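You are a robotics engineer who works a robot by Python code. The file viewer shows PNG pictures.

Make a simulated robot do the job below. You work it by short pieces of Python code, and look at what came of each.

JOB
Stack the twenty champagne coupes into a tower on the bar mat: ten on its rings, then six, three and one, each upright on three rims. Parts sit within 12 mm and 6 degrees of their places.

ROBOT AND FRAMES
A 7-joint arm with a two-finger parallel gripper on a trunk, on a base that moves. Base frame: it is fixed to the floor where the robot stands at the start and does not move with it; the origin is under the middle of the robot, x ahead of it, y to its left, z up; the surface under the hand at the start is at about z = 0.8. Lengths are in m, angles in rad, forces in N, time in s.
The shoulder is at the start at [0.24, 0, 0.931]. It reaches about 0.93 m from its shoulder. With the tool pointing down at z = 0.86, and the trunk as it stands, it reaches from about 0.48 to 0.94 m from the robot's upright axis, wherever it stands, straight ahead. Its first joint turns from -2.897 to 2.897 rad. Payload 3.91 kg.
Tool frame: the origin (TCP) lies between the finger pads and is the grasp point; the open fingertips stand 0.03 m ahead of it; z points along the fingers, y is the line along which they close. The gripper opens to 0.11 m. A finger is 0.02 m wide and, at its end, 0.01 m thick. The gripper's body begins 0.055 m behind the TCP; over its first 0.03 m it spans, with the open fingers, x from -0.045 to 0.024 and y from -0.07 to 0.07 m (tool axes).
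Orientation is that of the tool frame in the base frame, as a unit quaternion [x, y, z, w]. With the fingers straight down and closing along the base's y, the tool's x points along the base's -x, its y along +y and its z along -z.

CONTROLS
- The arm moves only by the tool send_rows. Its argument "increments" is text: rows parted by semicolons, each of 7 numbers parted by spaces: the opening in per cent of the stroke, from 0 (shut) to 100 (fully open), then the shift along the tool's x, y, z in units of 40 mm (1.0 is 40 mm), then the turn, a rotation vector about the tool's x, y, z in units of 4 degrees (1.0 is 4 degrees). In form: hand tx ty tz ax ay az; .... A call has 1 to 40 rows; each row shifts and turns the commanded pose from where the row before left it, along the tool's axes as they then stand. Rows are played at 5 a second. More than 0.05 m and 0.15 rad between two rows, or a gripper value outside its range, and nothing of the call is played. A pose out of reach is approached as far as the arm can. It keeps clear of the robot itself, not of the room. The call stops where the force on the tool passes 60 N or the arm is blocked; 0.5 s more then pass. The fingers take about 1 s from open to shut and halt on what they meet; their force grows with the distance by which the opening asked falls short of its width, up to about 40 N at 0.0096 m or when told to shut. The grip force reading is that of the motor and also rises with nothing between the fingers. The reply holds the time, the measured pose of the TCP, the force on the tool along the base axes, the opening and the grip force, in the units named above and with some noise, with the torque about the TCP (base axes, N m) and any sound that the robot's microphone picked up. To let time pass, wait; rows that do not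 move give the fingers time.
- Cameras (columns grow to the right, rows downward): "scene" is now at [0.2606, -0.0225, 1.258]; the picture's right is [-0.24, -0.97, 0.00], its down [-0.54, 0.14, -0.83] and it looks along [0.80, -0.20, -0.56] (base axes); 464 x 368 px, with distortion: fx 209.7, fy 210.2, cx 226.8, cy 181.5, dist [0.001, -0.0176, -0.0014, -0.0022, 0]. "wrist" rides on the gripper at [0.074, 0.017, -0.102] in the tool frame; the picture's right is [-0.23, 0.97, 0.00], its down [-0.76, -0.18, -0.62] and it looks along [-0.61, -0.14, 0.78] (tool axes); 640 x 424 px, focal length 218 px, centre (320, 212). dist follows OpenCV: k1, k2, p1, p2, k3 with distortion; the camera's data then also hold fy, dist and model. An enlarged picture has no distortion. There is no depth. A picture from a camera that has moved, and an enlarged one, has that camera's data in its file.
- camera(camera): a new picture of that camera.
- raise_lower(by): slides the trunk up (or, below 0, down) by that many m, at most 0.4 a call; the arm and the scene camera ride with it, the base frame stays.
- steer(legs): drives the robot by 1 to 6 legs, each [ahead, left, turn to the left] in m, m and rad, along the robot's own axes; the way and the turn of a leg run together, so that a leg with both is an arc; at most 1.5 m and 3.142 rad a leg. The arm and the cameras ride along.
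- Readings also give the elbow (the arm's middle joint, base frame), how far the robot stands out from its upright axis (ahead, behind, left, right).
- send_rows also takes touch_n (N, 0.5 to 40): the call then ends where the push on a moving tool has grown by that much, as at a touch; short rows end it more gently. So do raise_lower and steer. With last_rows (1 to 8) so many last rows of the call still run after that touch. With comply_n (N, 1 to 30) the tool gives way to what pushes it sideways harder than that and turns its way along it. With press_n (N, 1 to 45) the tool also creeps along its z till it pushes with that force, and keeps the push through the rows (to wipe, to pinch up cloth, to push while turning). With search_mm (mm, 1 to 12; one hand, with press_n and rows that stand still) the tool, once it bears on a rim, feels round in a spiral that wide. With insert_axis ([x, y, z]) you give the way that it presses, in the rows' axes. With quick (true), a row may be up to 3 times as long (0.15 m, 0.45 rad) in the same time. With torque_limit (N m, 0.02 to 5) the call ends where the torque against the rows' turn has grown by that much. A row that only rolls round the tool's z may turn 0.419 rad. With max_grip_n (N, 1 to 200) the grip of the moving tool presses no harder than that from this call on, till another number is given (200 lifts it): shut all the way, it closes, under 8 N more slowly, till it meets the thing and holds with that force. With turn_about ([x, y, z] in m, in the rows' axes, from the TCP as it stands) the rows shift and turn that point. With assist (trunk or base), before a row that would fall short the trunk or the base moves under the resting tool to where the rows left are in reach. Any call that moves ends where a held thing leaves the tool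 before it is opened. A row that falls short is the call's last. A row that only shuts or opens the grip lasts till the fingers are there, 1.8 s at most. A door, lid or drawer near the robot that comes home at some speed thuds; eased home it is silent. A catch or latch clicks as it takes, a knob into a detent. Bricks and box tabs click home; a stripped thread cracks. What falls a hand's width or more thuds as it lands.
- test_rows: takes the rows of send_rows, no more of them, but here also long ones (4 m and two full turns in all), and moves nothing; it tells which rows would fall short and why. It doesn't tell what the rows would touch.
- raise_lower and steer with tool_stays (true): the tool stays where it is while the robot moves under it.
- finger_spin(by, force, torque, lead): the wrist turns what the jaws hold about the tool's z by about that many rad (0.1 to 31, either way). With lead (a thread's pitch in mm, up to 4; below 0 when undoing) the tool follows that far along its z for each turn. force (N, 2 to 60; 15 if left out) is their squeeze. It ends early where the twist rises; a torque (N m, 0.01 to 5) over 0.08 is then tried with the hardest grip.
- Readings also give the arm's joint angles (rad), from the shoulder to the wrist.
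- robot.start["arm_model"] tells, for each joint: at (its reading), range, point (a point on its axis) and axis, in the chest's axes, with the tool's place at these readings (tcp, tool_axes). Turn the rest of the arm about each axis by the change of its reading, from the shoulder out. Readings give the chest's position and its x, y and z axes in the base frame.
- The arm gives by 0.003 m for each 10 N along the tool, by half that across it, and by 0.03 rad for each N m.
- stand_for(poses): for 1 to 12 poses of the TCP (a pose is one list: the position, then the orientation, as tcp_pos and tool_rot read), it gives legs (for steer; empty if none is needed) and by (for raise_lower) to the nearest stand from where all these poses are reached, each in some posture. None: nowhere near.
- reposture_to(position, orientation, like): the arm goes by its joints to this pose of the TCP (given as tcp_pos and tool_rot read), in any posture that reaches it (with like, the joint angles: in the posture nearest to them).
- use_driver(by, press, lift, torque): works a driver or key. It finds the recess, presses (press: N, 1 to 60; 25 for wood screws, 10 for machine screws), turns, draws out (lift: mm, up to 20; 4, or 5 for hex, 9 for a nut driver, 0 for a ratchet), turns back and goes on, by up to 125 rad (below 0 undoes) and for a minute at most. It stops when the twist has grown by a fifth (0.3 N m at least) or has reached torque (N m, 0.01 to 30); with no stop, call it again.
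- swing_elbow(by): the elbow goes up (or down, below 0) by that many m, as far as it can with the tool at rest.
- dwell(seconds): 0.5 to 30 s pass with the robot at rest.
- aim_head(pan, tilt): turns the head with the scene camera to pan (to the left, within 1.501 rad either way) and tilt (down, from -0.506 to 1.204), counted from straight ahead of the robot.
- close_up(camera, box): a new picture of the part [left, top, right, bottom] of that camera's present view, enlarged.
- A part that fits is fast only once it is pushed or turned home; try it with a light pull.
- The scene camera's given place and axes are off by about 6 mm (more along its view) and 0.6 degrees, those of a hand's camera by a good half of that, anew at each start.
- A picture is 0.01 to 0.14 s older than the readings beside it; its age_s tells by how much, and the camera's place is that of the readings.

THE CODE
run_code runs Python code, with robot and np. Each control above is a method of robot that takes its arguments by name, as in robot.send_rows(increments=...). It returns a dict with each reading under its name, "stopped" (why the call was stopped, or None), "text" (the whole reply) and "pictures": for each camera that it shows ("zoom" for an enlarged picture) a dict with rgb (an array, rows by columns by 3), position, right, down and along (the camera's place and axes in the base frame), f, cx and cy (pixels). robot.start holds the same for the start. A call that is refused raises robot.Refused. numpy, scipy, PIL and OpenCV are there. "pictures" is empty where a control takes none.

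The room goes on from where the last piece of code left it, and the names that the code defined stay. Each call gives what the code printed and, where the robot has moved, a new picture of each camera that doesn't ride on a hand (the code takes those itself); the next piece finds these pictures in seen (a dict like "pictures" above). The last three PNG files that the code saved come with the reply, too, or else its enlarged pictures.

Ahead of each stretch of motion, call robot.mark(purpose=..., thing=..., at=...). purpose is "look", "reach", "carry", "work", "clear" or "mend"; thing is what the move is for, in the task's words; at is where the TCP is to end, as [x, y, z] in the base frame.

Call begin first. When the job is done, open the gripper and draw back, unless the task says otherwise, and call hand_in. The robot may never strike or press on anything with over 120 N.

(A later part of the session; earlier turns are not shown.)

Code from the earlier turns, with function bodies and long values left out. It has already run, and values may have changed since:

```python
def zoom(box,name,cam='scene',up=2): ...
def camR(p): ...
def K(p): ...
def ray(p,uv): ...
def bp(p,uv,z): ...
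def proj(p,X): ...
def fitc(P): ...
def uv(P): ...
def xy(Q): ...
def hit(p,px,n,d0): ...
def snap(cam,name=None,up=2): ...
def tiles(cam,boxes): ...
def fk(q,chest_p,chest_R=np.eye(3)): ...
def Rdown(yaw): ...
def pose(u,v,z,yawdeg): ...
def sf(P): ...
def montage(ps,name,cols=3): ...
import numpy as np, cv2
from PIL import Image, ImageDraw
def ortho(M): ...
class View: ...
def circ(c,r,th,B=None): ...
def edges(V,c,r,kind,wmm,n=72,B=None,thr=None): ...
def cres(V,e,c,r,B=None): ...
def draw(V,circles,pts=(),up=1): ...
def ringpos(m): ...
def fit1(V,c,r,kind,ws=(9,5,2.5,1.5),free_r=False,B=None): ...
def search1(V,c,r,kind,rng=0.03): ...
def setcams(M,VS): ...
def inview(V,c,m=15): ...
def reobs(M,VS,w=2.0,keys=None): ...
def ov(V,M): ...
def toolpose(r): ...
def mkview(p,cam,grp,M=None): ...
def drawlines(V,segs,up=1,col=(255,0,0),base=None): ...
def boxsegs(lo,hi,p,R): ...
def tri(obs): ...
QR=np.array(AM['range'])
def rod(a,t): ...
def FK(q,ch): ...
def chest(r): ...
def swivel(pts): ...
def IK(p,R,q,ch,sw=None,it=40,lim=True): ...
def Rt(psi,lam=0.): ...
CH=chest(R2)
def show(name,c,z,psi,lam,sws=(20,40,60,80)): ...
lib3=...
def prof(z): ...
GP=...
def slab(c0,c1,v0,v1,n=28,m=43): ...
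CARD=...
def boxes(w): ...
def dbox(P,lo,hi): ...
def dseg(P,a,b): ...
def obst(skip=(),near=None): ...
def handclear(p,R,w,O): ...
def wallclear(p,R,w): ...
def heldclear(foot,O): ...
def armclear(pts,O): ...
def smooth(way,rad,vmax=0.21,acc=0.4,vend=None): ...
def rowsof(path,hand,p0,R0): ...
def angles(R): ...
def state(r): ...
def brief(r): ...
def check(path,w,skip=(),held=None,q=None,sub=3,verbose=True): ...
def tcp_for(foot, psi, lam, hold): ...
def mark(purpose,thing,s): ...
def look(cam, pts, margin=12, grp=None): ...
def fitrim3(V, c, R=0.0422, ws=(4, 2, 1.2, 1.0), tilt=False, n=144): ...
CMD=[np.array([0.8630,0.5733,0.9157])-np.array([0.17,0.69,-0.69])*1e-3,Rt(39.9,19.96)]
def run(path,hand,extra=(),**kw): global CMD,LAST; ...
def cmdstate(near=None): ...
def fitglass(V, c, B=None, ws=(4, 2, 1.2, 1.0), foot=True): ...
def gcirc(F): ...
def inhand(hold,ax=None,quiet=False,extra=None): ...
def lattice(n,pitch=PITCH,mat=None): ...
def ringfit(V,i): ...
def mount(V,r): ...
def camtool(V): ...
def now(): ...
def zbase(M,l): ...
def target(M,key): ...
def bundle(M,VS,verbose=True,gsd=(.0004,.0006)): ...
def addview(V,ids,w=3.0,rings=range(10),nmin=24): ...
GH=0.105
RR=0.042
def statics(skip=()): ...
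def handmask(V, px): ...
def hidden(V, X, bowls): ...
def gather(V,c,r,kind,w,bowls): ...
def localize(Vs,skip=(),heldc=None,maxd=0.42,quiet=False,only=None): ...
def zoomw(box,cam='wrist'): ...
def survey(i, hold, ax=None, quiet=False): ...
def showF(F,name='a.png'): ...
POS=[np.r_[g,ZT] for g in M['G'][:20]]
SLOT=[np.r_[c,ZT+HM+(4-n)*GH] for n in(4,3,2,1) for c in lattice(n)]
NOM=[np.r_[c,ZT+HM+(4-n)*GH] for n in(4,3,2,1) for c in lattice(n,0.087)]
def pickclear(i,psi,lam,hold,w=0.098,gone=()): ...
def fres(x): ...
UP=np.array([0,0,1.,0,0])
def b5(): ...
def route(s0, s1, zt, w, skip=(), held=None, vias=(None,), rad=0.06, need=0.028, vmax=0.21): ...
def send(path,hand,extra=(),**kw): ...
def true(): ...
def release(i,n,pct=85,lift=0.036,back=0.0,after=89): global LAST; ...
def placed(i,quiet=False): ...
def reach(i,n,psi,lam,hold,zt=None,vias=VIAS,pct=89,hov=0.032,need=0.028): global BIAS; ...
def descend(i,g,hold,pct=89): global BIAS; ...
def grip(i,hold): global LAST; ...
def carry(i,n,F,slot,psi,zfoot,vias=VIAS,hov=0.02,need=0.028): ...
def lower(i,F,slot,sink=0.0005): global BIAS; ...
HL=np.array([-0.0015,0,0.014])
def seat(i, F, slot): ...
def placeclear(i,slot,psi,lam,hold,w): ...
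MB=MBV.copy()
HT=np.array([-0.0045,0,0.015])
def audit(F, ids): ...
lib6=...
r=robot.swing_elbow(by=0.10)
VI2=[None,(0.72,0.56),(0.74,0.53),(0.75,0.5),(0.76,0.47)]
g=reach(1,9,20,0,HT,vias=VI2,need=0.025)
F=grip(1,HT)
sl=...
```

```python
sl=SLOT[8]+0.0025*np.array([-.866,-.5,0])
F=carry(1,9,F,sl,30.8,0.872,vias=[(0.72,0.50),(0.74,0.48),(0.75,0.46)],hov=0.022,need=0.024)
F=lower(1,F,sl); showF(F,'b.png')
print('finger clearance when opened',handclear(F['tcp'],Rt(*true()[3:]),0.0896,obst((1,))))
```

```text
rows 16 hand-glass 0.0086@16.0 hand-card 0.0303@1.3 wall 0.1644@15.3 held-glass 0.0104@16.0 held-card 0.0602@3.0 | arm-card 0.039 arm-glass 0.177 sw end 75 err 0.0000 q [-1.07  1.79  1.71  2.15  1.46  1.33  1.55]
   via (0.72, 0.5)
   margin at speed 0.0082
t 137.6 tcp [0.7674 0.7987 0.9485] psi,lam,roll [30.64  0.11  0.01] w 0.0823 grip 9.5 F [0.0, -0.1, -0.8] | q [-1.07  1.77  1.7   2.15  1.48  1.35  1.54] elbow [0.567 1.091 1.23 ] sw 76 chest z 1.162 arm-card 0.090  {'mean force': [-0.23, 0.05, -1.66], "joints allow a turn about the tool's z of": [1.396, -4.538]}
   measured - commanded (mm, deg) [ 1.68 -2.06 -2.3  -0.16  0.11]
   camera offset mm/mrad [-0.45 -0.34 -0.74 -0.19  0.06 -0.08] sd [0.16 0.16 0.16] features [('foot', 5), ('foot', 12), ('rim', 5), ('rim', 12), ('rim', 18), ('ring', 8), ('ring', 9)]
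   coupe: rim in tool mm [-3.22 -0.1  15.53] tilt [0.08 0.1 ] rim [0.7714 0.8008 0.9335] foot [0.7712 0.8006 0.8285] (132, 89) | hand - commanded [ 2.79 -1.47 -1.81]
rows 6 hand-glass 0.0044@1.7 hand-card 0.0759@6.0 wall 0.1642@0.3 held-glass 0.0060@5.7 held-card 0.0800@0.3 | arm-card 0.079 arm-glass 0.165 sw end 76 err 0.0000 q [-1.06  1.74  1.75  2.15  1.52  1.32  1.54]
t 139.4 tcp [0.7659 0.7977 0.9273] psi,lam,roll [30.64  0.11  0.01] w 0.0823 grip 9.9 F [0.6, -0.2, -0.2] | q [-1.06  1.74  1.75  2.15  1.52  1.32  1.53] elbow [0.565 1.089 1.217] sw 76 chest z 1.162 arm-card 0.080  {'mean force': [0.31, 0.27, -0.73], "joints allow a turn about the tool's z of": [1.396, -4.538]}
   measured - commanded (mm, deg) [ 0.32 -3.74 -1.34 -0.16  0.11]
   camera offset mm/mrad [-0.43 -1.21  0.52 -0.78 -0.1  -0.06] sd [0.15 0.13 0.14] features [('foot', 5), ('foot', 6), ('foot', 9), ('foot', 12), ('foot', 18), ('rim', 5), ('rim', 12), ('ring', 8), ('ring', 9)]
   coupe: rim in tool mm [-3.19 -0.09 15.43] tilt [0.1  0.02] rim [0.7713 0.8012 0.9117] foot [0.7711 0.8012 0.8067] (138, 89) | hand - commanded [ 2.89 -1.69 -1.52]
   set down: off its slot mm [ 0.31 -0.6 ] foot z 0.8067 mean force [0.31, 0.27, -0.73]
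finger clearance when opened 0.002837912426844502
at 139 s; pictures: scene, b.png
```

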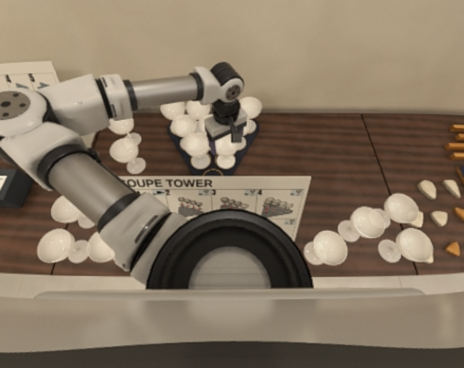

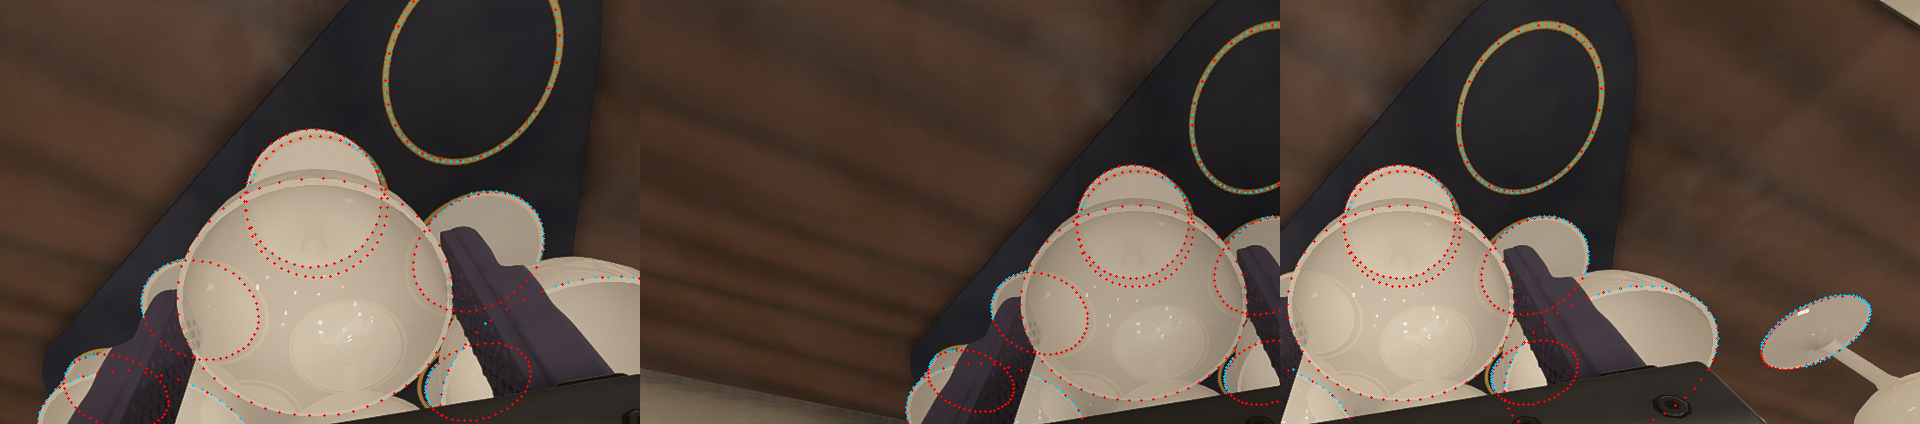

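```python
BIAS=F['tcp']-CMD[0]
release(1,9,pct=81.5,back=0.004); F=placed(1); audit(F,(5,6,11,12)); MB=np.array([2.6,-0.9,-1.5])*1e-3; BIAS=MB.copy()
HD=np.array([0,0,0.015])
print([ (ps,np.round(np.array(pickclear(4,ps,-12,HD))*1e3)) for ps in (0,10,20,30,40)])
g=reach(4,10,15,-12,HD,vias=VI2)
F=descend(4,g,HD)
F=grip(4,HD); BIAS=MB.copy(); showF(F)
```

```text
rows 4 hand-glass 0.0030@0.3 hand-card 0.0763@0.3 wall 0.1629@0.3 held-glass 1.0000@0.3 held-card 1.0000@0.3 | arm-card 0.082 arm-glass 0.170 sw end 76 err 0.0000 q [-1.08  1.79  1.67  2.16  1.44  1.37  1.54]
t 141.2 tcp [0.7627 0.7965 0.9634] psi,lam,roll [30.64  0.11  0.01] w 0.0895 grip 0.0 F [-0.2, 0.6, 1.0] | q [-1.08  1.79  1.67  2.17  1.44  1.36  1.54] elbow [0.562 1.09  1.24 ] sw 76 chest z 1.162 arm-card 0.096  {"joints allow a turn about the tool's z of": [1.396, -4.538]}
   measured - commanded (mm, deg) [ 0.57 -2.89 -1.24 -0.16  0.11]
   camera offset mm/mrad [-0.26  1.8  -0.04  0.95  0.13  0.48] sd [0.16 0.14 0.12] features [('foot', 5), ('foot', 6), ('foot', 10), ('foot', 12), ('rim', 5), ('rim', 11), ('rim', 12), ('rim', 18), ('ring', 8), ('ring', 9)]
   coupe: rim in tool mm [-8.26 -1.14 51.63] tilt [0.01 0.17] rim [0.7711 0.8014 0.9119] foot [0.7711 0.801  0.8069] (135, 88) | hand - commanded [ 1.2  -1.33 -1.17]
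   moved on release mm [-0.02  0.03 -0.13] tilt 0.17
   neighbours mm 5:[-0.1  0. ](165) 6:[-0.6 -0.5](41) 11:[-0.1  0.1](78) 12:[-0.1 -0.1](117)
[(0, array([ 15., 244., 340.])), (10, array([ 14., 235., 333.])), (20, array([ 14., 225., 330.])), (30, array([ 14., 219., 330.])), (40, array([ 16., 215., 334.]))]
rows 17 hand-glass 0.0170@17.0 hand-card 0.0494@6.3 wall 0.1645@0.3 held-glass 1.0000@0.3 held-card 1.0000@0.3 | arm-card 0.050 arm-glass 0.187 sw end 81 err 0.0000 q [0.27 1.68 1.69 1.7  1.31 1.31 0.95]
   via (0.72, 0.56)
t 145.3 tcp [0.5524 0.3108 0.9527] psi,lam,roll [ 15.06 -11.86  -0.08] w 0.0984 grip 0.1 F [-0.3, 0.0, -0.2] | q [0.27 1.68 1.69 1.71 1.31 1.31 0.94] elbow [0.699 0.667 1.199] sw 81 chest z 1.162 arm-card 0.050  {"joints allow a turn about the tool's z of": [2.094, -4.189]}
   measured - commanded (mm, deg) [-0.49 -1.57 -0.47  0.06  0.14]
   camera offset mm/mrad [ 0.24  0.84  0.21 -0.52 -0.23  0.23] sd [0.16 0.16 0.22] features [('foot', 0), ('foot', 2), ('rim', 2), ('rim', 3)]
   coupe: rim in tool mm [-7.59 -1.1  47.29] tilt [-0.02 -0.03] rim [0.5526 0.3106 0.9046] foot [0.5526 0.3107 0.7996] (144, 92) | hand - commanded [ 1.59  0.01 -0.8 ]
   coupe - estimate mm [ 0.13 -0.07 -0.45]
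rows 4 hand-glass 0.0069@2.0 hand-card 0.2298@4.0 wall 0.3312@3.0 held-glass 1.0000@0.3 held-card 1.0000@0.3 | arm-card 0.040 arm-glass 0.154 sw end 81 err 0.0000 q [0.28 1.63 1.73 1.69 1.36 1.28 0.96]
t 146.3 tcp [0.552  0.312  0.9191] psi,lam,roll [ 15.07 -11.72  -0.16] w 0.0984 grip 0.1 F [0.3, 0.2, 1.2] | q [0.28 1.63 1.74 1.7  1.36 1.27 0.94] elbow [0.697 0.665 1.178] sw 81 chest z 1.162 arm-card 0.040  {"joints allow a turn about the tool's z of": [1.92, -4.189]}
   measured - commanded (mm, deg) [-1.31  0.05 -0.91  0.07  0.28]
   coupe: rim in tool mm [-0.87 -0.76 14.45] tilt [-0.01 -0.05] rim [0.5523 0.3105 0.9048] foot [0.5524 0.3106 0.7998] (125, 72) | hand - commanded [ 0.8  -0.22 -0.93]
   grip: width 0.0804 force 11.6 [0.19, -0.02, 0.01] None
   coupe: rim in tool mm [-0.66 -0.05 14.71] tilt [-0.19 -0.1 ] rim [0.5521 0.3111 0.9047] foot [0.5524 0.3113 0.7997] (111, 67) | hand - commanded [ 0.98 -0.2  -0.8 ]
at 148 s; pictures: scene, a.png
```

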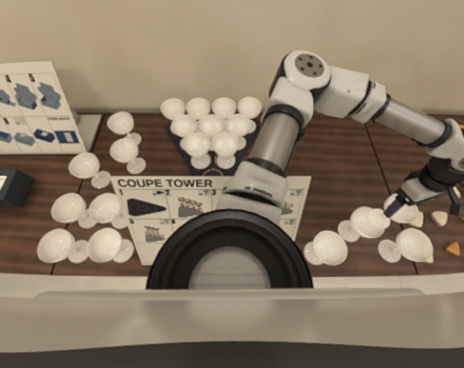

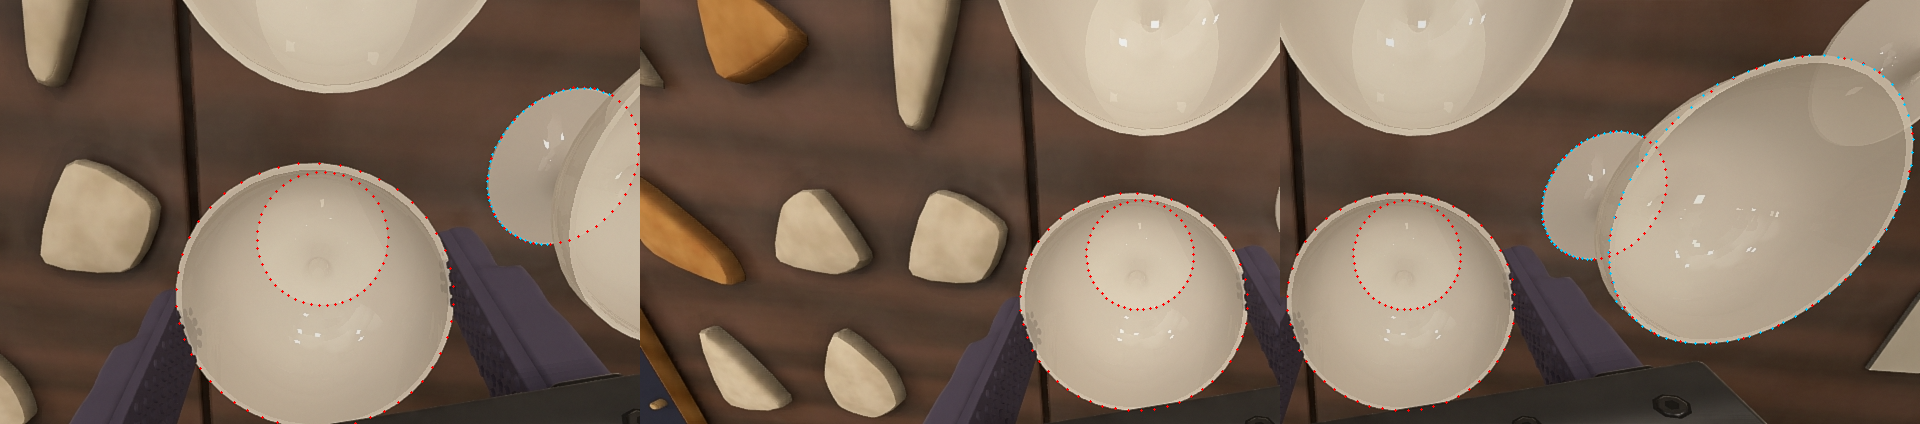

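```python
sl=SLOT[9]+[-0.0008,0,0]
s0=true()
for psi in (0,8):
  t=tcp_for(sl,psi,-12,F['hold']); dz=t[2]-sl[2]
  for zf,via in((0.94,(0.71,0.52)),(0.935,(0.715,0.5))):
    path,res,arm=route(s0,t+UP*0.02,zf+dz,0.084,skip=(4,),held=F['hold'],vias=[via])
    print(np.round(arm[:,0]*1e3),np.round(arm[:,2]))
  print(placeclear(4,sl,psi,-12,F['hold'],0.0935),handclear(t[:3],Rt(psi,-12),0.0935,CARD))
```

```text
rows 23 hand-glass 0.0216@0.3 hand-card 0.0373@23.0 wall 0.1861@13.0 held-glass 0.0089@23.0 held-card 0.0521@23.0 | arm-card 0.010 arm-glass 0.153 sw end 94 err 0.0000 q [-1.26  1.49  1.58  2.24  1.46  1.73  2.14]
   via (0.71, 0.52)
[42. 49. 60. 70. 76. 76. 74. 72. 71. 70. 69. 69. 69. 69. 69. 68. 68. 70. 60. 39. 23. 13. 10.] [81. 81. 81. 81. 81. 82. 83. 83. 84. 85. 86. 86. 87. 88. 89. 90. 92. 93. 94. 94. 94. 94. 94.]
rows 23 hand-glass 0.0216@0.3 hand-card 0.0373@23.0 wall 0.1825@12.0 held-glass 0.0075@18.7 held-card 0.0521@23.0 | arm-card 0.013 arm-glass 0.158 sw end 93 err 0.0000 q [-1.26  1.5   1.58  2.24  1.46  1.72  2.14]
   via (0.715, 0.5)
[42. 49. 60. 70. 75. 74. 72. 71. 70. 69. 68. 68. 68. 69. 69. 69. 69. 71. 63. 42. 27. 17. 13.] [81. 81. 81. 81. 82. 82. 83. 83. 84. 85. 85. 86. 87. 88. 89. 90. 91. 92. 93. 93. 93. 93. 93.]
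(np.float64(0.024924810568806254), np.float64(0.0053751854690255105)) 0.03434174536168589
rows 23 hand-glass 0.0216@0.3 hand-card 0.0325@23.0 wall 0.1831@13.0 held-glass 0.0089@23.0 held-card 0.0521@23.0 | arm-card 0.012 arm-glass 0.156 sw end 94 err 0.0000 q [-1.27  1.5   1.58  2.23  1.45  1.7   2.02]
   via (0.71, 0.52)
[42. 49. 60. 70. 76. 76. 74. 73. 72. 71. 70. 70. 70. 70. 70. 71. 71. 74. 62. 41. 25. 16. 12.] [81. 81. 81. 81. 81. 82. 82. 83. 84. 85. 85. 86. 87. 88. 89. 90. 91. 93. 93. 93. 94. 94. 94.]
rows 23 hand-glass 0.0216@0.3 hand-card 0.0325@23.0 wall 0.1798@13.0 held-glass 0.0076@18.7 held-card 0.0521@23.0 | arm-card 0.015 arm-glass 0.160 sw end 93 err 0.0000 q [-1.27  1.51  1.59  2.23  1.44  1.69  2.02]
   via (0.715, 0.5)
[42. 49. 60. 70. 75. 74. 73. 71. 70. 70. 69. 69. 70. 70. 71. 71. 72. 75. 65. 44. 29. 19. 15.] [81. 81. 81. 81. 81. 82. 83. 83. 84. 84. 85. 86. 86. 87. 88. 89. 91. 92. 92. 93. 93. 93. 93.]
(np.float64(0.017961838253183454), np.float64(0.0053751854690255105)) 0.029513640871314955
at 148 s; pictures: none, as the robot has not moved
```

```python
t=tcp_for(sl,0,-12,F['hold'])
mark('carry','champagne coupe 10',t)
r=robot.swing_elbow(by=0.09); LAST=r; brief(r)
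F=survey(4,F['hold'],F['ax'],quiet=True)
F=carry(4,10,F,sl,0,0.94,vias=[(0.71,0.52)]); showF(F,'a.png')
```

```text
t 149.2 tcp [0.5521 0.3121 0.9192] psi,lam,roll [ 15.08 -11.83  -0.19] w 0.0811 grip 10.7 F [-0.4, -0.2, 0.4] | q [0.38 1.93 2.04 1.7  1.02 0.98 1.07] elbow [0.669 0.642 1.276] sw 57 chest z 1.162 arm-card 0.095  
   coupe: rim in tool mm [-0.64 -0.06 14.64] tilt [-0.13 -0.17] rim [0.5519 0.3112 0.9047] foot [0.5521 0.3115 0.7997] (110, 58) | hand - commanded [ 0.82 -0.12 -0.88]
rows 23 hand-glass 0.0216@0.3 hand-card 0.0373@23.0 wall 0.1861@13.0 held-glass 0.0089@23.0 held-card 0.0521@23.0 | arm-card 0.096 arm-glass 0.175 sw end 65 err 0.0000 q [-1.2   1.94  1.81  2.23  1.23  1.29  2.24]
   via (0.71, 0.52)
   margin at speed 0.0003
Traceback (most recent call last):
  File "code57", line 5, in <module>
    F=carry(4,10,F,sl,0,0.94,vias=[(0.71,0.52)]); showF(F,'a.png')
AssertionError
at 149 s; pictures: scene, 399_zoom.png, 400_zoom.png, 401_zoom.png
```

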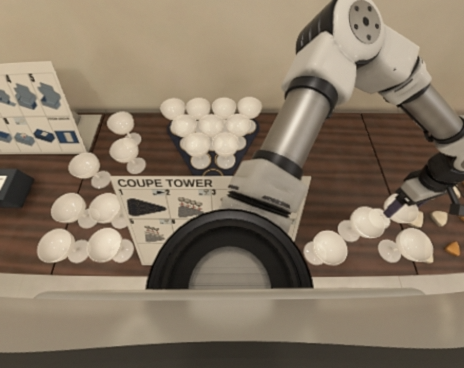

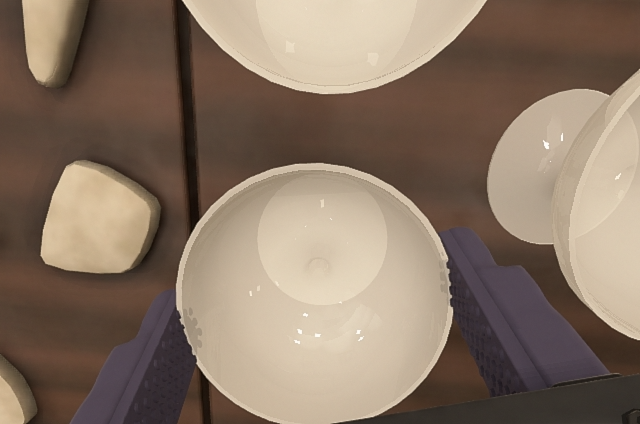

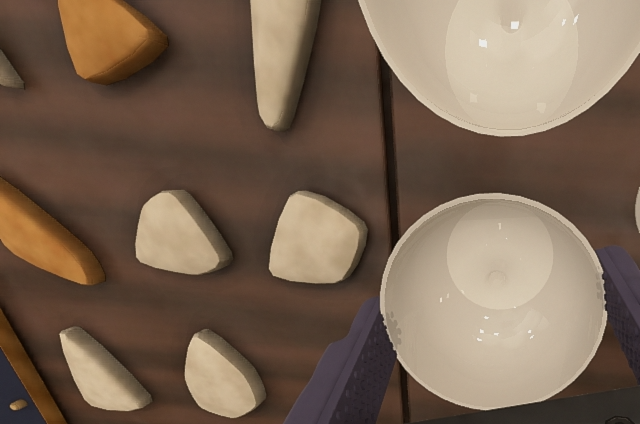

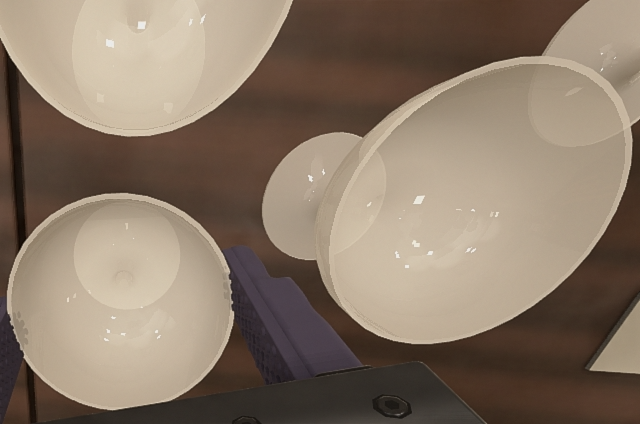

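```python
lib6=lib6.replace("def carry(i,n,F,slot,psi,zfoot,vias=VIAS,hov=0.02,need=0.028):","def carry(i,n,F,slot,psi,zfoot,vias=VIAS,hov=0.02,need=0.028,rad=0.06):").replace("held=F['hold'],vias=vias,need=need)","held=F['hold'],vias=vias,need=need,rad=rad)"); exec(lib6)
F=carry(4,10,F,sl,0,0.95,vias=[(0.70,0.52)],rad=0.04); showF(F,'a.png')
```

```text
rows 24 hand-glass 0.0216@0.3 hand-card 0.0373@24.0 wall 0.1932@14.0 held-glass 0.0089@24.0 held-card 0.0521@24.0 | arm-card 0.096 arm-glass 0.175 sw end 67 err 0.0000 q [-1.21  1.92  1.8   2.23  1.24  1.31  2.23]
   via (0.7, 0.52)
   margin at speed 0.0089
t 154.5 tcp [0.6947 0.8464 0.9476] psi,lam,roll [ -0.11 -11.8   -0.31] w 0.0811 grip 10.6 F [0.1, -0.1, -0.2] | q [-1.25  1.64  1.65  2.24  1.39  1.58  2.17] elbow [0.511 1.126 1.183] sw 84 chest z 1.162 arm-card 0.047  {'mean force': [0.19, -0.19, -1.55], "joints allow a turn about the tool's z of": [0.873, -5.236]}
   measured - commanded (mm, deg) [ 0.78 -1.34 -0.36 -0.11  0.2 ]
   camera offset mm/mrad [-0.41  0.77  0.02  0.09  0.18  0.24] sd [0.3  0.51 0.5 ] features [('foot', 18), ('rim', 1)]
   coupe: rim in tool mm [-0.69 -0.04 14.75] tilt [-0.1   0.19] rim [0.6939 0.8458 0.9334] foot [0.6941 0.8454 0.8284] (110, 66) | hand - commanded [ 2.37 -1.83 -0.02]
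at 155 s; pictures: scene, a.png
```

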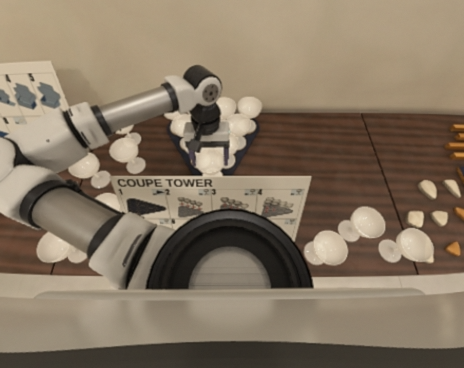

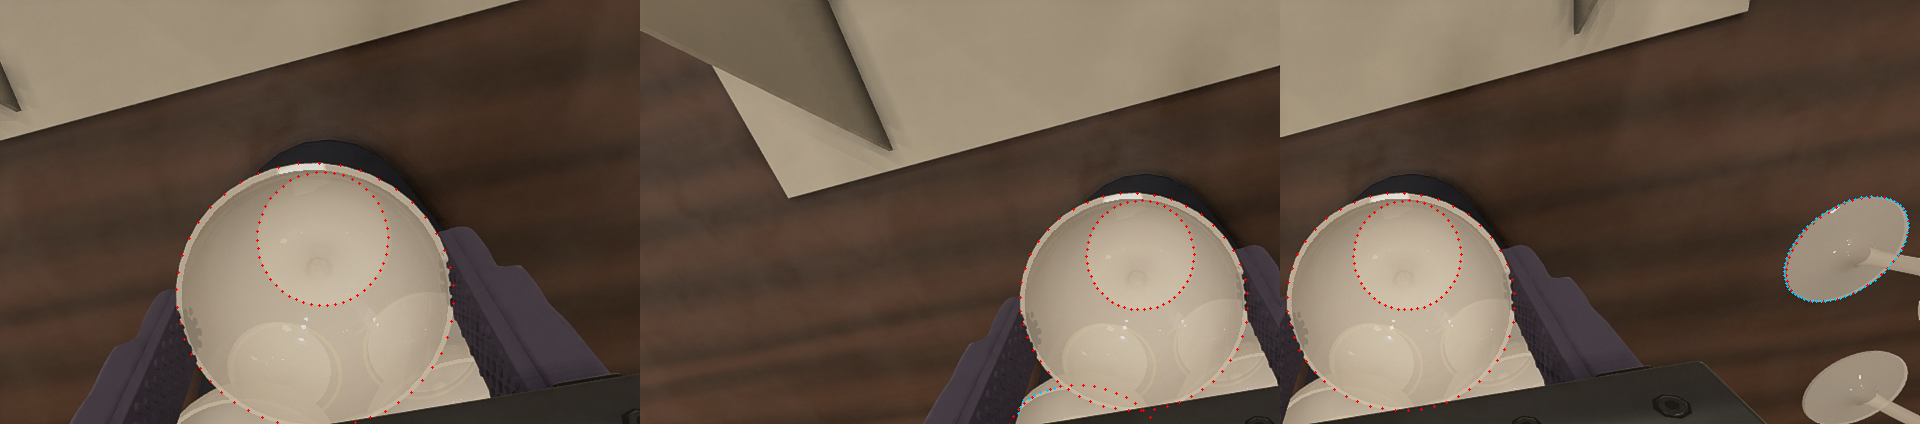

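```python
def nullfix(q,p,R,ch,m=0.3,it=12,rate=None):
    lo=QR[:,0]+m; hi=QR[:,1]-m; used=0
    for k in range(it):
        viol=np.where(q>hi,hi-q,0)+np.where(q<lo,lo-q,0); viol[3]=0
        if not viol.any(): break
        pts,ax,tp,tR=FK(q,ch); J=np.r_[np.cross(ax,tp-pts).T,ax.T]; n=np.linalg.svd(J)[2][-1]; act=viol!=0
        a=np.clip((n[act]@viol[act])/max(n[act]@n[act],0.02),-0.05,0.05)
        if rate is not None: a=np.sign(a)*min(abs(a),rate-used); used+=abs(a)
        if abs(a)<1e-3: break
        q,_=IK(p,R,q+a*n,ch)
    return q
def sim(path,q,ch,**kw):
    out=[]
    for s in path[1:]:
        q,e=IK(s[:3],Rt(s[3],s[4]),q,ch); q=nullfix(q,s[:3],Rt(s[3],s[4]),ch,**kw); out.append(q)
    return np.array(out)
a=np.array([0.5529,0.3119,0.919,15,-12]); b=true(); 
pth=smooth([a,np.r_[a[:2],1.069,a[3:]],[0.70,0.52,1.069,8.4,-12],np.r_[b[:2],1.069,b[3:]],b],[0.04,0.12,0.04],vend=0.25)
for m in (0.25,0.3,0.35):
    qq=sim(pth,np.array([0.38,1.93,2.04,1.7,1.02,0.98,1.07]),CH,m=m); print(m,np.round(qq[-1],2))
print(LAST['joint angles'])
F=lower(4,F,sl); showF(F,'b.png')
```

```text
0.25 [-1.25  1.59  1.63  2.24  1.41  1.63  2.15]
0.3 [-1.25  1.64  1.65  2.24  1.39  1.58  2.16]
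0.35 [-1.24  1.69  1.67  2.24  1.36  1.53  2.17]
[-1.255, 1.644, 1.648, 2.241, 1.388, 1.576, 2.166]
rows 6 hand-glass 0.0249@6.0 hand-card 0.0340@6.0 wall 0.1996@0.3 held-glass 0.0053@5.7 held-card 0.0488@6.0 | arm-card 0.034 arm-glass 0.155 sw end 84 err 0.0000 q [-1.24  1.62  1.7   2.23  1.44  1.56  2.17]
t 156.3 tcp [0.6944 0.8465 0.9263] psi,lam,roll [ -0.29 -11.79  -0.07] w 0.0811 grip 11.4 F [1.2, 1.5, 5.3] | q [-1.25  1.62  1.7   2.24  1.44  1.55  2.17] elbow [0.513 1.126 1.175] sw 84 chest z 1.162 arm-card 0.034  {'mean force': [1.41, 1.14, 5.53], "joints allow a turn about the tool's z of": [0.698, -5.236]}
   measured - commanded (mm, deg) [ 0.67 -2.14  0.4  -0.29  0.21]
   camera offset mm/mrad [-0.27  1.01  0.53  0.46 -0.05 -0.05] sd [0.35 0.53 0.55] features [('foot', 18), ('rim', 5)]
   coupe: rim in tool mm [-0.68 -0.   14.71] tilt [0.06 0.01] rim [0.6936 0.8477 0.9123] foot [0.6935 0.8477 0.8073] (112, 78) | hand - commanded [ 2.21 -0.93  0.93]
   set down: off its slot mm [-0.54  0.91] foot z 0.8073 mean force [1.41, 1.14, 5.53]
at 156 s; pictures: scene, b.png
```

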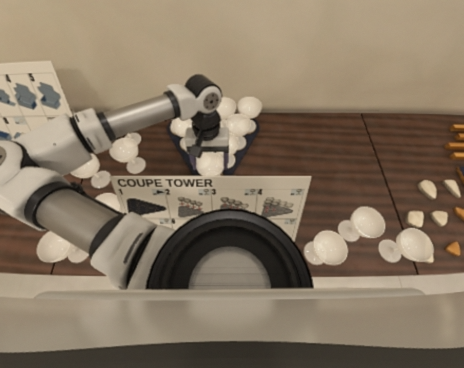

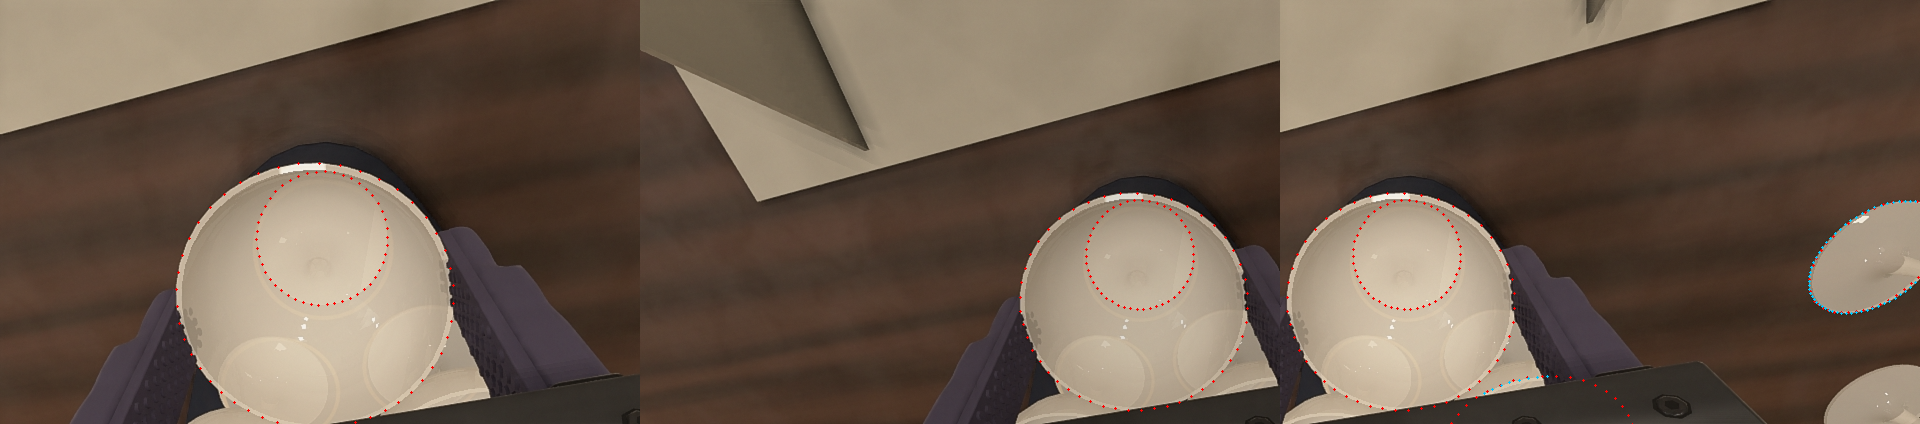

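```python
lib3=lib3.replace("q,e=IK(s[:3],Rt(s[3],s[4]),q,ch); pts=FK(q,ch)[0]","q,e=IK(s[:3],Rt(s[3],s[4]),q,ch); q=nullfix(q,s[:3],Rt(s[3],s[4]),ch); QLAST[:]=q; pts=FK(q,ch)[0]")
exec(lib3[lib3.index('def check('):]); QLAST=np.zeros(7)
BIAS=F['tcp']-CMD[0]-[0,0,0.002]
release(4,10,lift=0.04); F=placed(4); audit(F,(5,1)); BIAS=MB.copy()
def simulate(plan):
    global LAST,POS
    L0=LAST; P0=[p.copy() for p in POS]; s=true()
    try:
        for st in plan:
            i,k,pp,pl,lam,hold,zr,vr,zf,vc=st[:10]
            g=tcp_for(POS[i],pp,lam,hold); print('coupe',i,'-> slot',k,'pick clear',np.round(np.array(pickclear(i,pp,lam,hold))*1e3))
            path,res,arm=route(s,g,max(zr,s[2]+0.01),0.098,vias=[vr]); LAST=dict(LAST); LAST['joint angles']=QLAST.copy()
            t=tcp_for(SLOT[k],pl,lam,hold)
            path,res,arm=route(g,t,zf+t[2]-SLOT[k][2],0.084,skip=(i,),held=np.array(hold),vias=[vc],rad=0.05); LAST['joint angles']=QLAST.copy()
            POS[i]=SLOT[k].copy(); s=t+UP*0.04
    finally: LAST=L0; POS=P0
simulate([(2,10,40,45,20,HL,0.99,(0.72,0.55),0.945,(0.76,0.5)),(3,11,40,48,20,HL,1.08,None,0.945,(0.72,0.48)),(0,12,50,48,20,HL,1.08,(0.68,0.5),0.945,(0.7,0.49))])
```

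```text
rows 4 hand-glass 0.0254@0.3 hand-card 0.0338@0.3 wall 0.2000@0.3 held-glass 1.0000@0.3 held-card 1.0000@0.3 | arm-card 0.037 arm-glass 0.158 sw end 84 err 0.0000 q [-1.25  1.67  1.61  2.23  1.34  1.6   2.17]
t 158.6 tcp [0.694  0.8478 0.9643] psi,lam,roll [ -0.27 -11.85  -0.22] w 0.0938 grip 0.0 F [0.4, -0.6, -0.9] | q [-1.26  1.67  1.61  2.24  1.35  1.6   2.17] elbow [0.505 1.128 1.195] sw 84 chest z 1.162 arm-card 0.060  {"joints allow a turn about the tool's z of": [0.873, -5.236]}
   measured - commanded (mm, deg) [ 0.18 -0.8  -1.6  -0.27  0.15]
   camera offset mm/mrad [-0.6   0.76 -0.78 -0.07  0.05  0.26] sd [0.19 0.2  0.22] features [('foot', 1), ('foot', 5), ('foot', 18), ('rim', 1), ('rim', 5)]
   coupe: rim in tool mm [-8.69  0.38 51.58] tilt [0.06 0.02] rim [0.6939 0.8479 0.9113] foot [0.6938 0.8479 0.8063] (144, 70) | hand - commanded [ 2.2  -0.94 -2.29]
   moved on release mm [ 0.36  0.18 -0.65] tilt 0.06
   neighbours mm 5:[-0.  0.](97) 1:[-0. -0.](96)
coupe 2 -> slot 10 pick clear [ 31. 141. 431.]
rows 20 hand-glass 0.0070@18.3 hand-card 0.0237@8.3 wall 0.1996@0.3 held-glass 1.0000@0.3 held-card 1.0000@0.3 | arm-card 0.065 arm-glass 0.146 sw end 72 err 0.0000 q [0.38 1.77 1.84 2.03 1.53 1.59 0.06]
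   via (0.72, 0.55)
rows 24 hand-glass 0.0372@1.0 hand-card 0.1154@7.7 wall 0.0469@23.3 held-glass 0.0000@24.0 held-card 0.0800@0.3 | arm-card 0.070 arm-glass 0.155 sw end 82 err 0.0000 q [-1.11  1.75  1.56  1.83  1.74  1.52  1.62]
   via (0.76, 0.5)
coupe 3 -> slot 11 pick clear [ 50. 257. 493.]
rows 26 hand-glass 0.0070@24.3 hand-card 0.0203@12.7 wall 0.0427@0.3 held-glass 1.0000@0.3 held-card 1.0000@0.3 | arm-card 0.071 arm-glass 0.148 sw end 71 err 0.0000 q [0.72 1.75 1.87 1.66 1.45 1.61 0.1 ]
   via None
rows 25 hand-glass 0.0112@24.0 hand-card 0.1218@16.7 wall 0.0443@24.0 held-glass 0.0000@25.0 held-card 0.0800@0.3 | arm-card 0.074 arm-glass 0.168 sw end 80 err 0.0000 q [-0.93  1.78  1.58  1.84  1.71  1.57  1.38]
   via (0.72, 0.48)
coupe 0 -> slot 12 pick clear [ 50.  59. 489.]
rows 22 hand-glass 0.0070@20.3 hand-card 0.0504@12.3 wall 0.0399@0.3 held-glass 1.0000@0.3 held-card 1.0000@0.3 | arm-card 0.050 arm-glass 0.148 sw end 75 err 0.0000 q [ 0.28  1.75  1.82  2.41  1.49  1.59 -0.4 ]
   via (0.68, 0.5)
rows 21 hand-glass 0.0112@20.0 hand-card 0.0590@7.7 wall 0.0432@20.0 held-glass 0.0000@21.0 held-card 0.0435@0.3 | arm-card 0.056 arm-glass 0.165 sw end 79 err 0.0000 q [-0.73  1.8   1.6   1.81  1.68  1.61  1.23]
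   via (0.7, 0.49)
at 159 s; pictures: scene, 416_zoom.png, 417_zoom.png, 418_zoom.png
```

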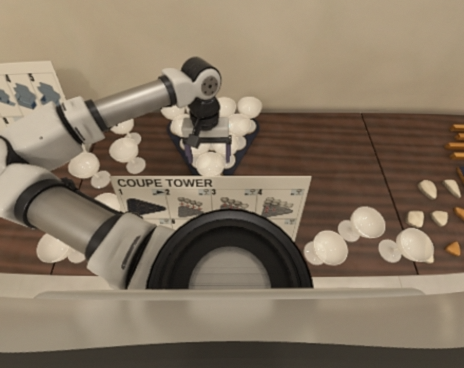

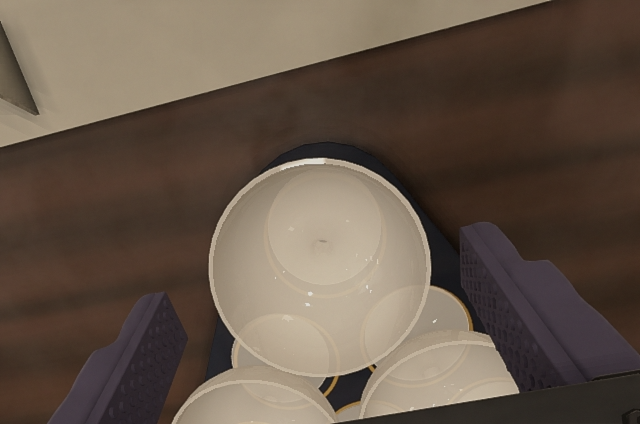

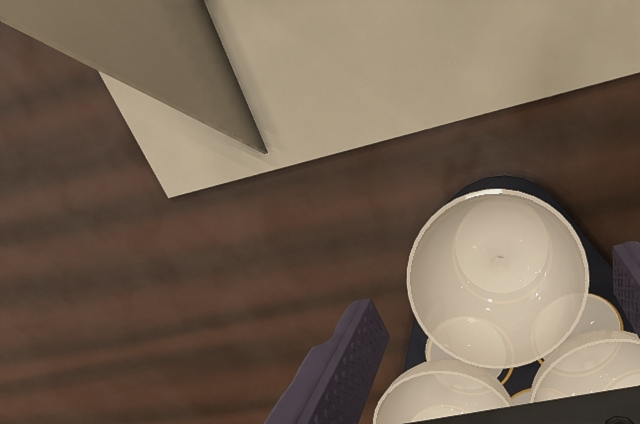

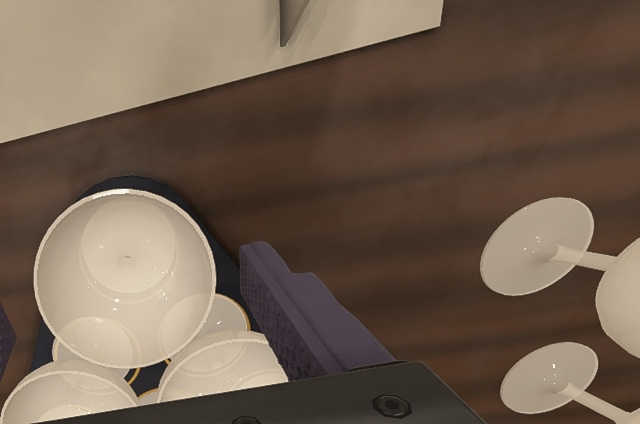

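```python
MB=np.array([1.5,-0.2,-0.8])*1e-3; BIAS=MB.copy()
g=reach(2,11,40,20,HL,zt=0.99,vias=[(0.76,0.6),(0.78,0.6),(0.79,0.57)],need=0.035)
F=descend(2,g,HL)
F=grip(2,HL); BIAS=MB.copy()
AT={0:8,1:7,2:10,3:9,4:6,5:11,6:12,7:5,8:1,9:4}
SUP={10:(0,1,4),11:(1,2,5),12:(2,3,6),13:(4,5,7),14:(5,6,8),15:(7,8,9),16:(10,11,13),17:(11,12,14),18:(13,14,15),19:(16,17,18)}
def centre(k): return np.r_[np.mean([POS[AT[j]][:2] for j in SUP[k]],0),SLOT[k][2]]
for k in range(10): print(k,np.round((POS[AT[k]]-NOM[k])[:2]*1e3,1))
for k in range(10,16): print(k,centre(k),np.round((centre(k)-NOM[k])[:2]*1e3,1))
Vs,_=look('scene',np.vstack([GP+POS[AT[k]] for k in range(10)]))
Image.fromarray(draw(Vs,[(POS[AT[k]]+[0,0,GH],RR) for k in range(10)],up=2)).save('a.png')
```

```text
rows 19 hand-glass 0.0149@19.0 hand-card 0.0395@0.3 wall 0.1933@6.0 held-glass 1.0000@0.3 held-card 1.0000@0.3 | arm-card 0.066 arm-glass 0.178 sw end 72 err 0.0000 q [0.36 1.81 1.78 2.04 1.47 1.63 0.07]
   via (0.76, 0.6)
t 162.8 tcp [0.5085 0.4144 0.9498] psi,lam,roll [40.08 19.95 -0.18] w 0.0978 grip 0.1 F [-0.4, -0.4, 0.9] | q [0.38 1.85 1.8  2.04 1.44 1.59 0.07] elbow [0.673 0.635 1.254] sw 69 chest z 1.162 arm-card 0.084  {"joints allow a turn about the tool's z of": [2.793, -3.142]}
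   measured - commanded (mm, deg) [ 0.45 -2.45 -0.64  0.08 -0.05]
   camera offset mm/mrad [-0.45 -0.3  -1.58 -0.18  0.1   0.07] sd [0.2  0.31 0.26] features [('foot', 0), ('rim', 0)]
   coupe: rim in tool mm [ 9.63  1.06 44.85] tilt [0.05 0.08] rim [0.5144 0.4207 0.905 ] foot [0.5143 0.4205 0.8   ] (141, 77) | hand - commanded [ 2.23 -0.85  0.03]
   coupe - estimate mm [ 0.11 -0.08 -0.01]
rows 4 hand-glass 0.0069@3.0 hand-card 0.1409@4.0 wall 0.4309@0.3 held-glass 1.0000@0.3 held-card 1.0000@0.3 | arm-card 0.074 arm-glass 0.146 sw end 69 err 0.0000 q [0.39 1.81 1.87 2.04 1.5  1.55 0.06]
t 164.1 tcp [0.508  0.4158 0.9164] psi,lam,roll [40.08 19.95 -0.18] w 0.0978 grip 0.0 F [0.0, -0.1, 0.9] | q [0.39 1.81 1.87 2.04 1.51 1.55 0.05] elbow [0.674 0.631 1.234] sw 70 chest z 1.162 arm-card 0.074  {"joints allow a turn about the tool's z of": [2.793, -3.142]}
   measured - commanded (mm, deg) [ 0.2  -1.66 -1.24  0.08 -0.05]
   coupe: rim in tool mm [-1.37  0.61 12.98] tilt [0.07 0.11] rim [0.5141 0.4206 0.9051] foot [0.514  0.4204 0.8001] (141, 69) | hand - commanded [ 2.34 -0.92 -0.82]
   grip: width 0.0815 force 11.8 [-0.05, 0.1, 0.01] None
   coupe: rim in tool mm [-1.38  0.02 12.86] tilt [0.13 0.  ] rim [0.5144 0.4202 0.9052] foot [0.5142 0.4202 0.8002] (137, 71) | hand - commanded [ 2.26 -0.87 -0.84]
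0 [2.5 4. ]
1 [2.2 3.1]
2 [ 1.8 -0.8]
3 [ 2.3 -3.7]
4 [1.  2.5]
5 [-0.7 -0.9]
6 [-1.  -3.3]
7 [-2.8  0.7]
8 [-4.  -3.1]
9 [-5.3  1. ]
10 [0.9009 0.9396 0.912 ] [1.9 3.2]
11 [0.9012 0.8498 0.912 ] [1.1 0.4]
12 [0.9022 0.7598 0.912 ] [ 1.  -2.6]
13 [0.8233 0.8927 0.912 ] [-0.9  0.8]
14 [0.8234 0.8025 0.912 ] [-1.9 -2.4]
15 [0.7454 0.847  0.912 ] [-4.1 -0.5]
at 166 s; pictures: scene, a.png
```

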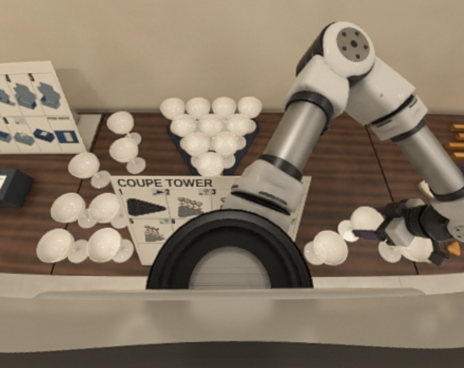

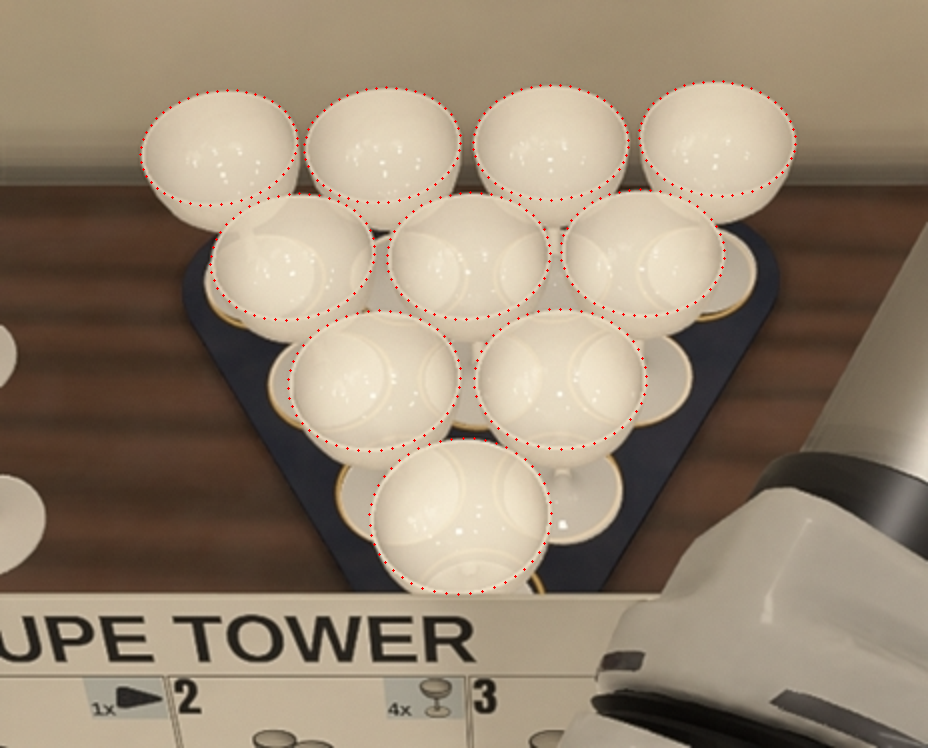

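```python
sl=centre(10)
F=carry(2,11,F,sl,45,0.95,vias=[(0.72,0.5),(0.76,0.5)],hov=0.016,rad=0.05); showF(F)
```

```text
rows 24 hand-glass 0.0366@1.3 hand-card 0.1019@13.7 wall 0.0460@24.0 held-glass 0.0160@24.0 held-card 0.0800@0.3 | arm-card 0.077 arm-glass 0.154 sw end 83 err 0.0000 q [-1.11  1.76  1.52  1.82  1.72  1.55  1.63]
   via (0.72, 0.5)
   margin at speed 0.0160
t 171.2 tcp [0.8949 0.9338 1.0441] psi,lam,roll [44.73 20.04 -0.19] w 0.0815 grip 11.4 F [0.1, 0.0, -1.6] | q [-1.12  1.83  1.58  1.83  1.67  1.47  1.62] elbow [0.547 1.094 1.253] sw 78 chest z 1.161 arm-card 0.110  {'mean force': [-0.31, 0.07, -1.08], "joints allow a turn about the tool's z of": [1.396, -4.712]}
   measured - commanded (mm, deg) [-0.46 -1.93 -1.32 -0.27  0.04]
   camera offset mm/mrad [ 0.18 -0.42 -0.39 -0.94 -0.62  0.36] sd [0.17 0.14 0.14] features [('foot', 7), ('foot', 18), ('rim', 6), ('rim', 7), ('rim', 8), ('rim', 10), ('rim', 17), ('rim', 18)]
   coupe: rim in tool mm [-1.61 -0.06 13.38] tilt [-0.26 -0.29] rim [0.9017 0.9389 1.0311] foot [0.9022 0.9394 0.9261] (137, 47) | hand - commanded [ 1.88 -1.03 -2.31]
at 171 s; pictures: scene, a.png
```

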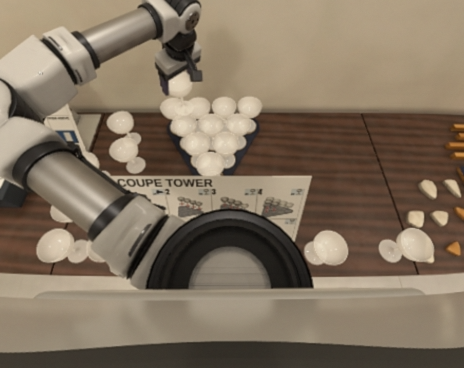

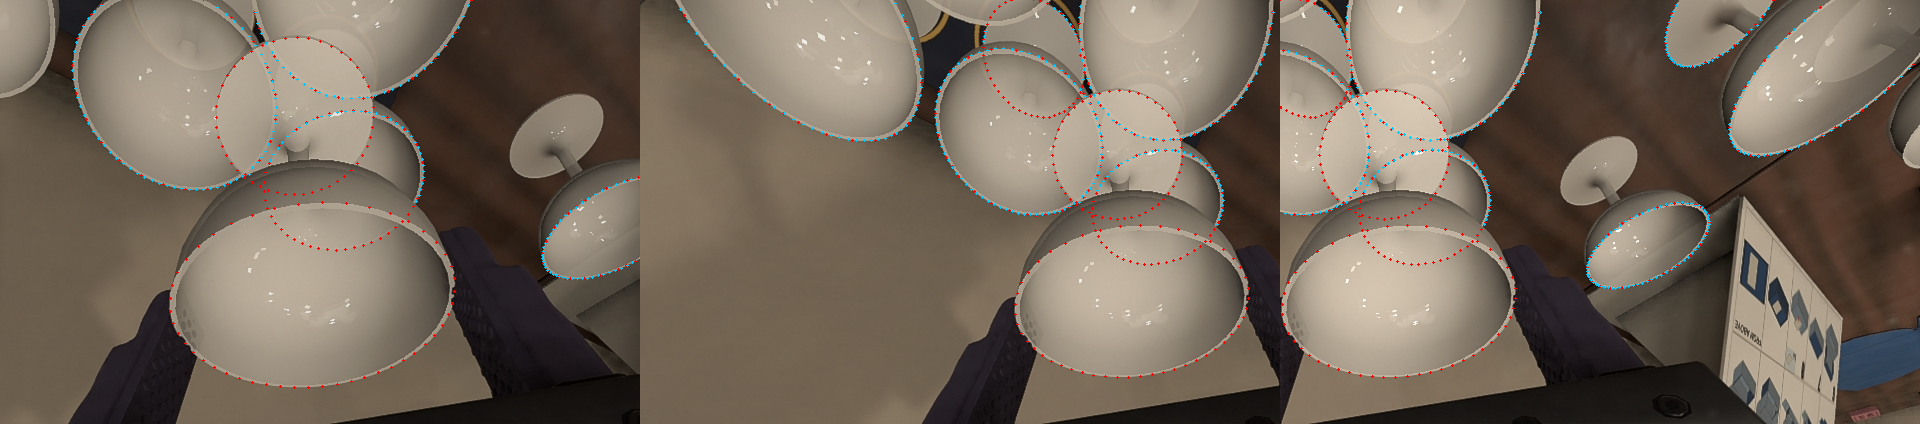

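```python
lib6=lib6.replace("touch_n=8","touch_n=5"); exec(lib6)
F=lower(2,F,sl,sink=0.0003); showF(F,'b.png'); audit(F,(8,7,6))
```

```text
rows 5 hand-glass 0.0853@5.0 hand-card 0.1999@5.0 wall 0.0461@0.3 held-glass -0.0015@5.0 held-card 0.0800@0.3 | arm-card 0.105 arm-glass 0.249 sw end 78 err 0.0000 q [-1.11  1.82  1.6   1.83  1.69  1.46  1.61]
t 172.8 tcp [0.8936 0.9337 1.0292] psi,lam,roll [44.73 20.04 -0.19] w 0.0815 grip 11.6 F [0.2, -0.3, 0.5] | q [-1.12  1.82  1.6   1.84  1.69  1.45  1.61] elbow [0.551 1.096 1.248] sw 78 chest z 1.161 arm-card 0.106  {'mean force': [-0.06, -0.16, -1.22], "joints allow a turn about the tool's z of": [1.396, -4.712]}
   measured - commanded (mm, deg) [-0.7  -1.77 -1.82 -0.27  0.04]
   camera offset mm/mrad [ 0.88  1.24 -0.27  0.01 -0.   -0.45] sd [0.15 0.13 0.13] features [('foot', 7), ('foot', 8), ('foot', 17), ('foot', 18), ('rim', 6), ('rim', 7), ('rim', 8), ('rim', 10), ('rim', 17), ('rim', 18)]
   coupe: rim in tool mm [-1.62 -0.07 13.39] tilt [-0.28 -0.24] rim [0.9    0.9383 1.017 ] foot [0.9005 0.9387 0.912 ] (139, 48) | hand - commanded [ 1.29 -1.4  -1.98]
   set down: off its slot mm [-0.34 -0.89] foot z 0.912 mean force [-0.06, -0.16, -1.22]
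   neighbours mm 8:[-0.   0.1](97) 7:[ 0.1 -0.1](164) 6:[-0.2 -0. ](120)
at 173 s; pictures: scene, b.png
```

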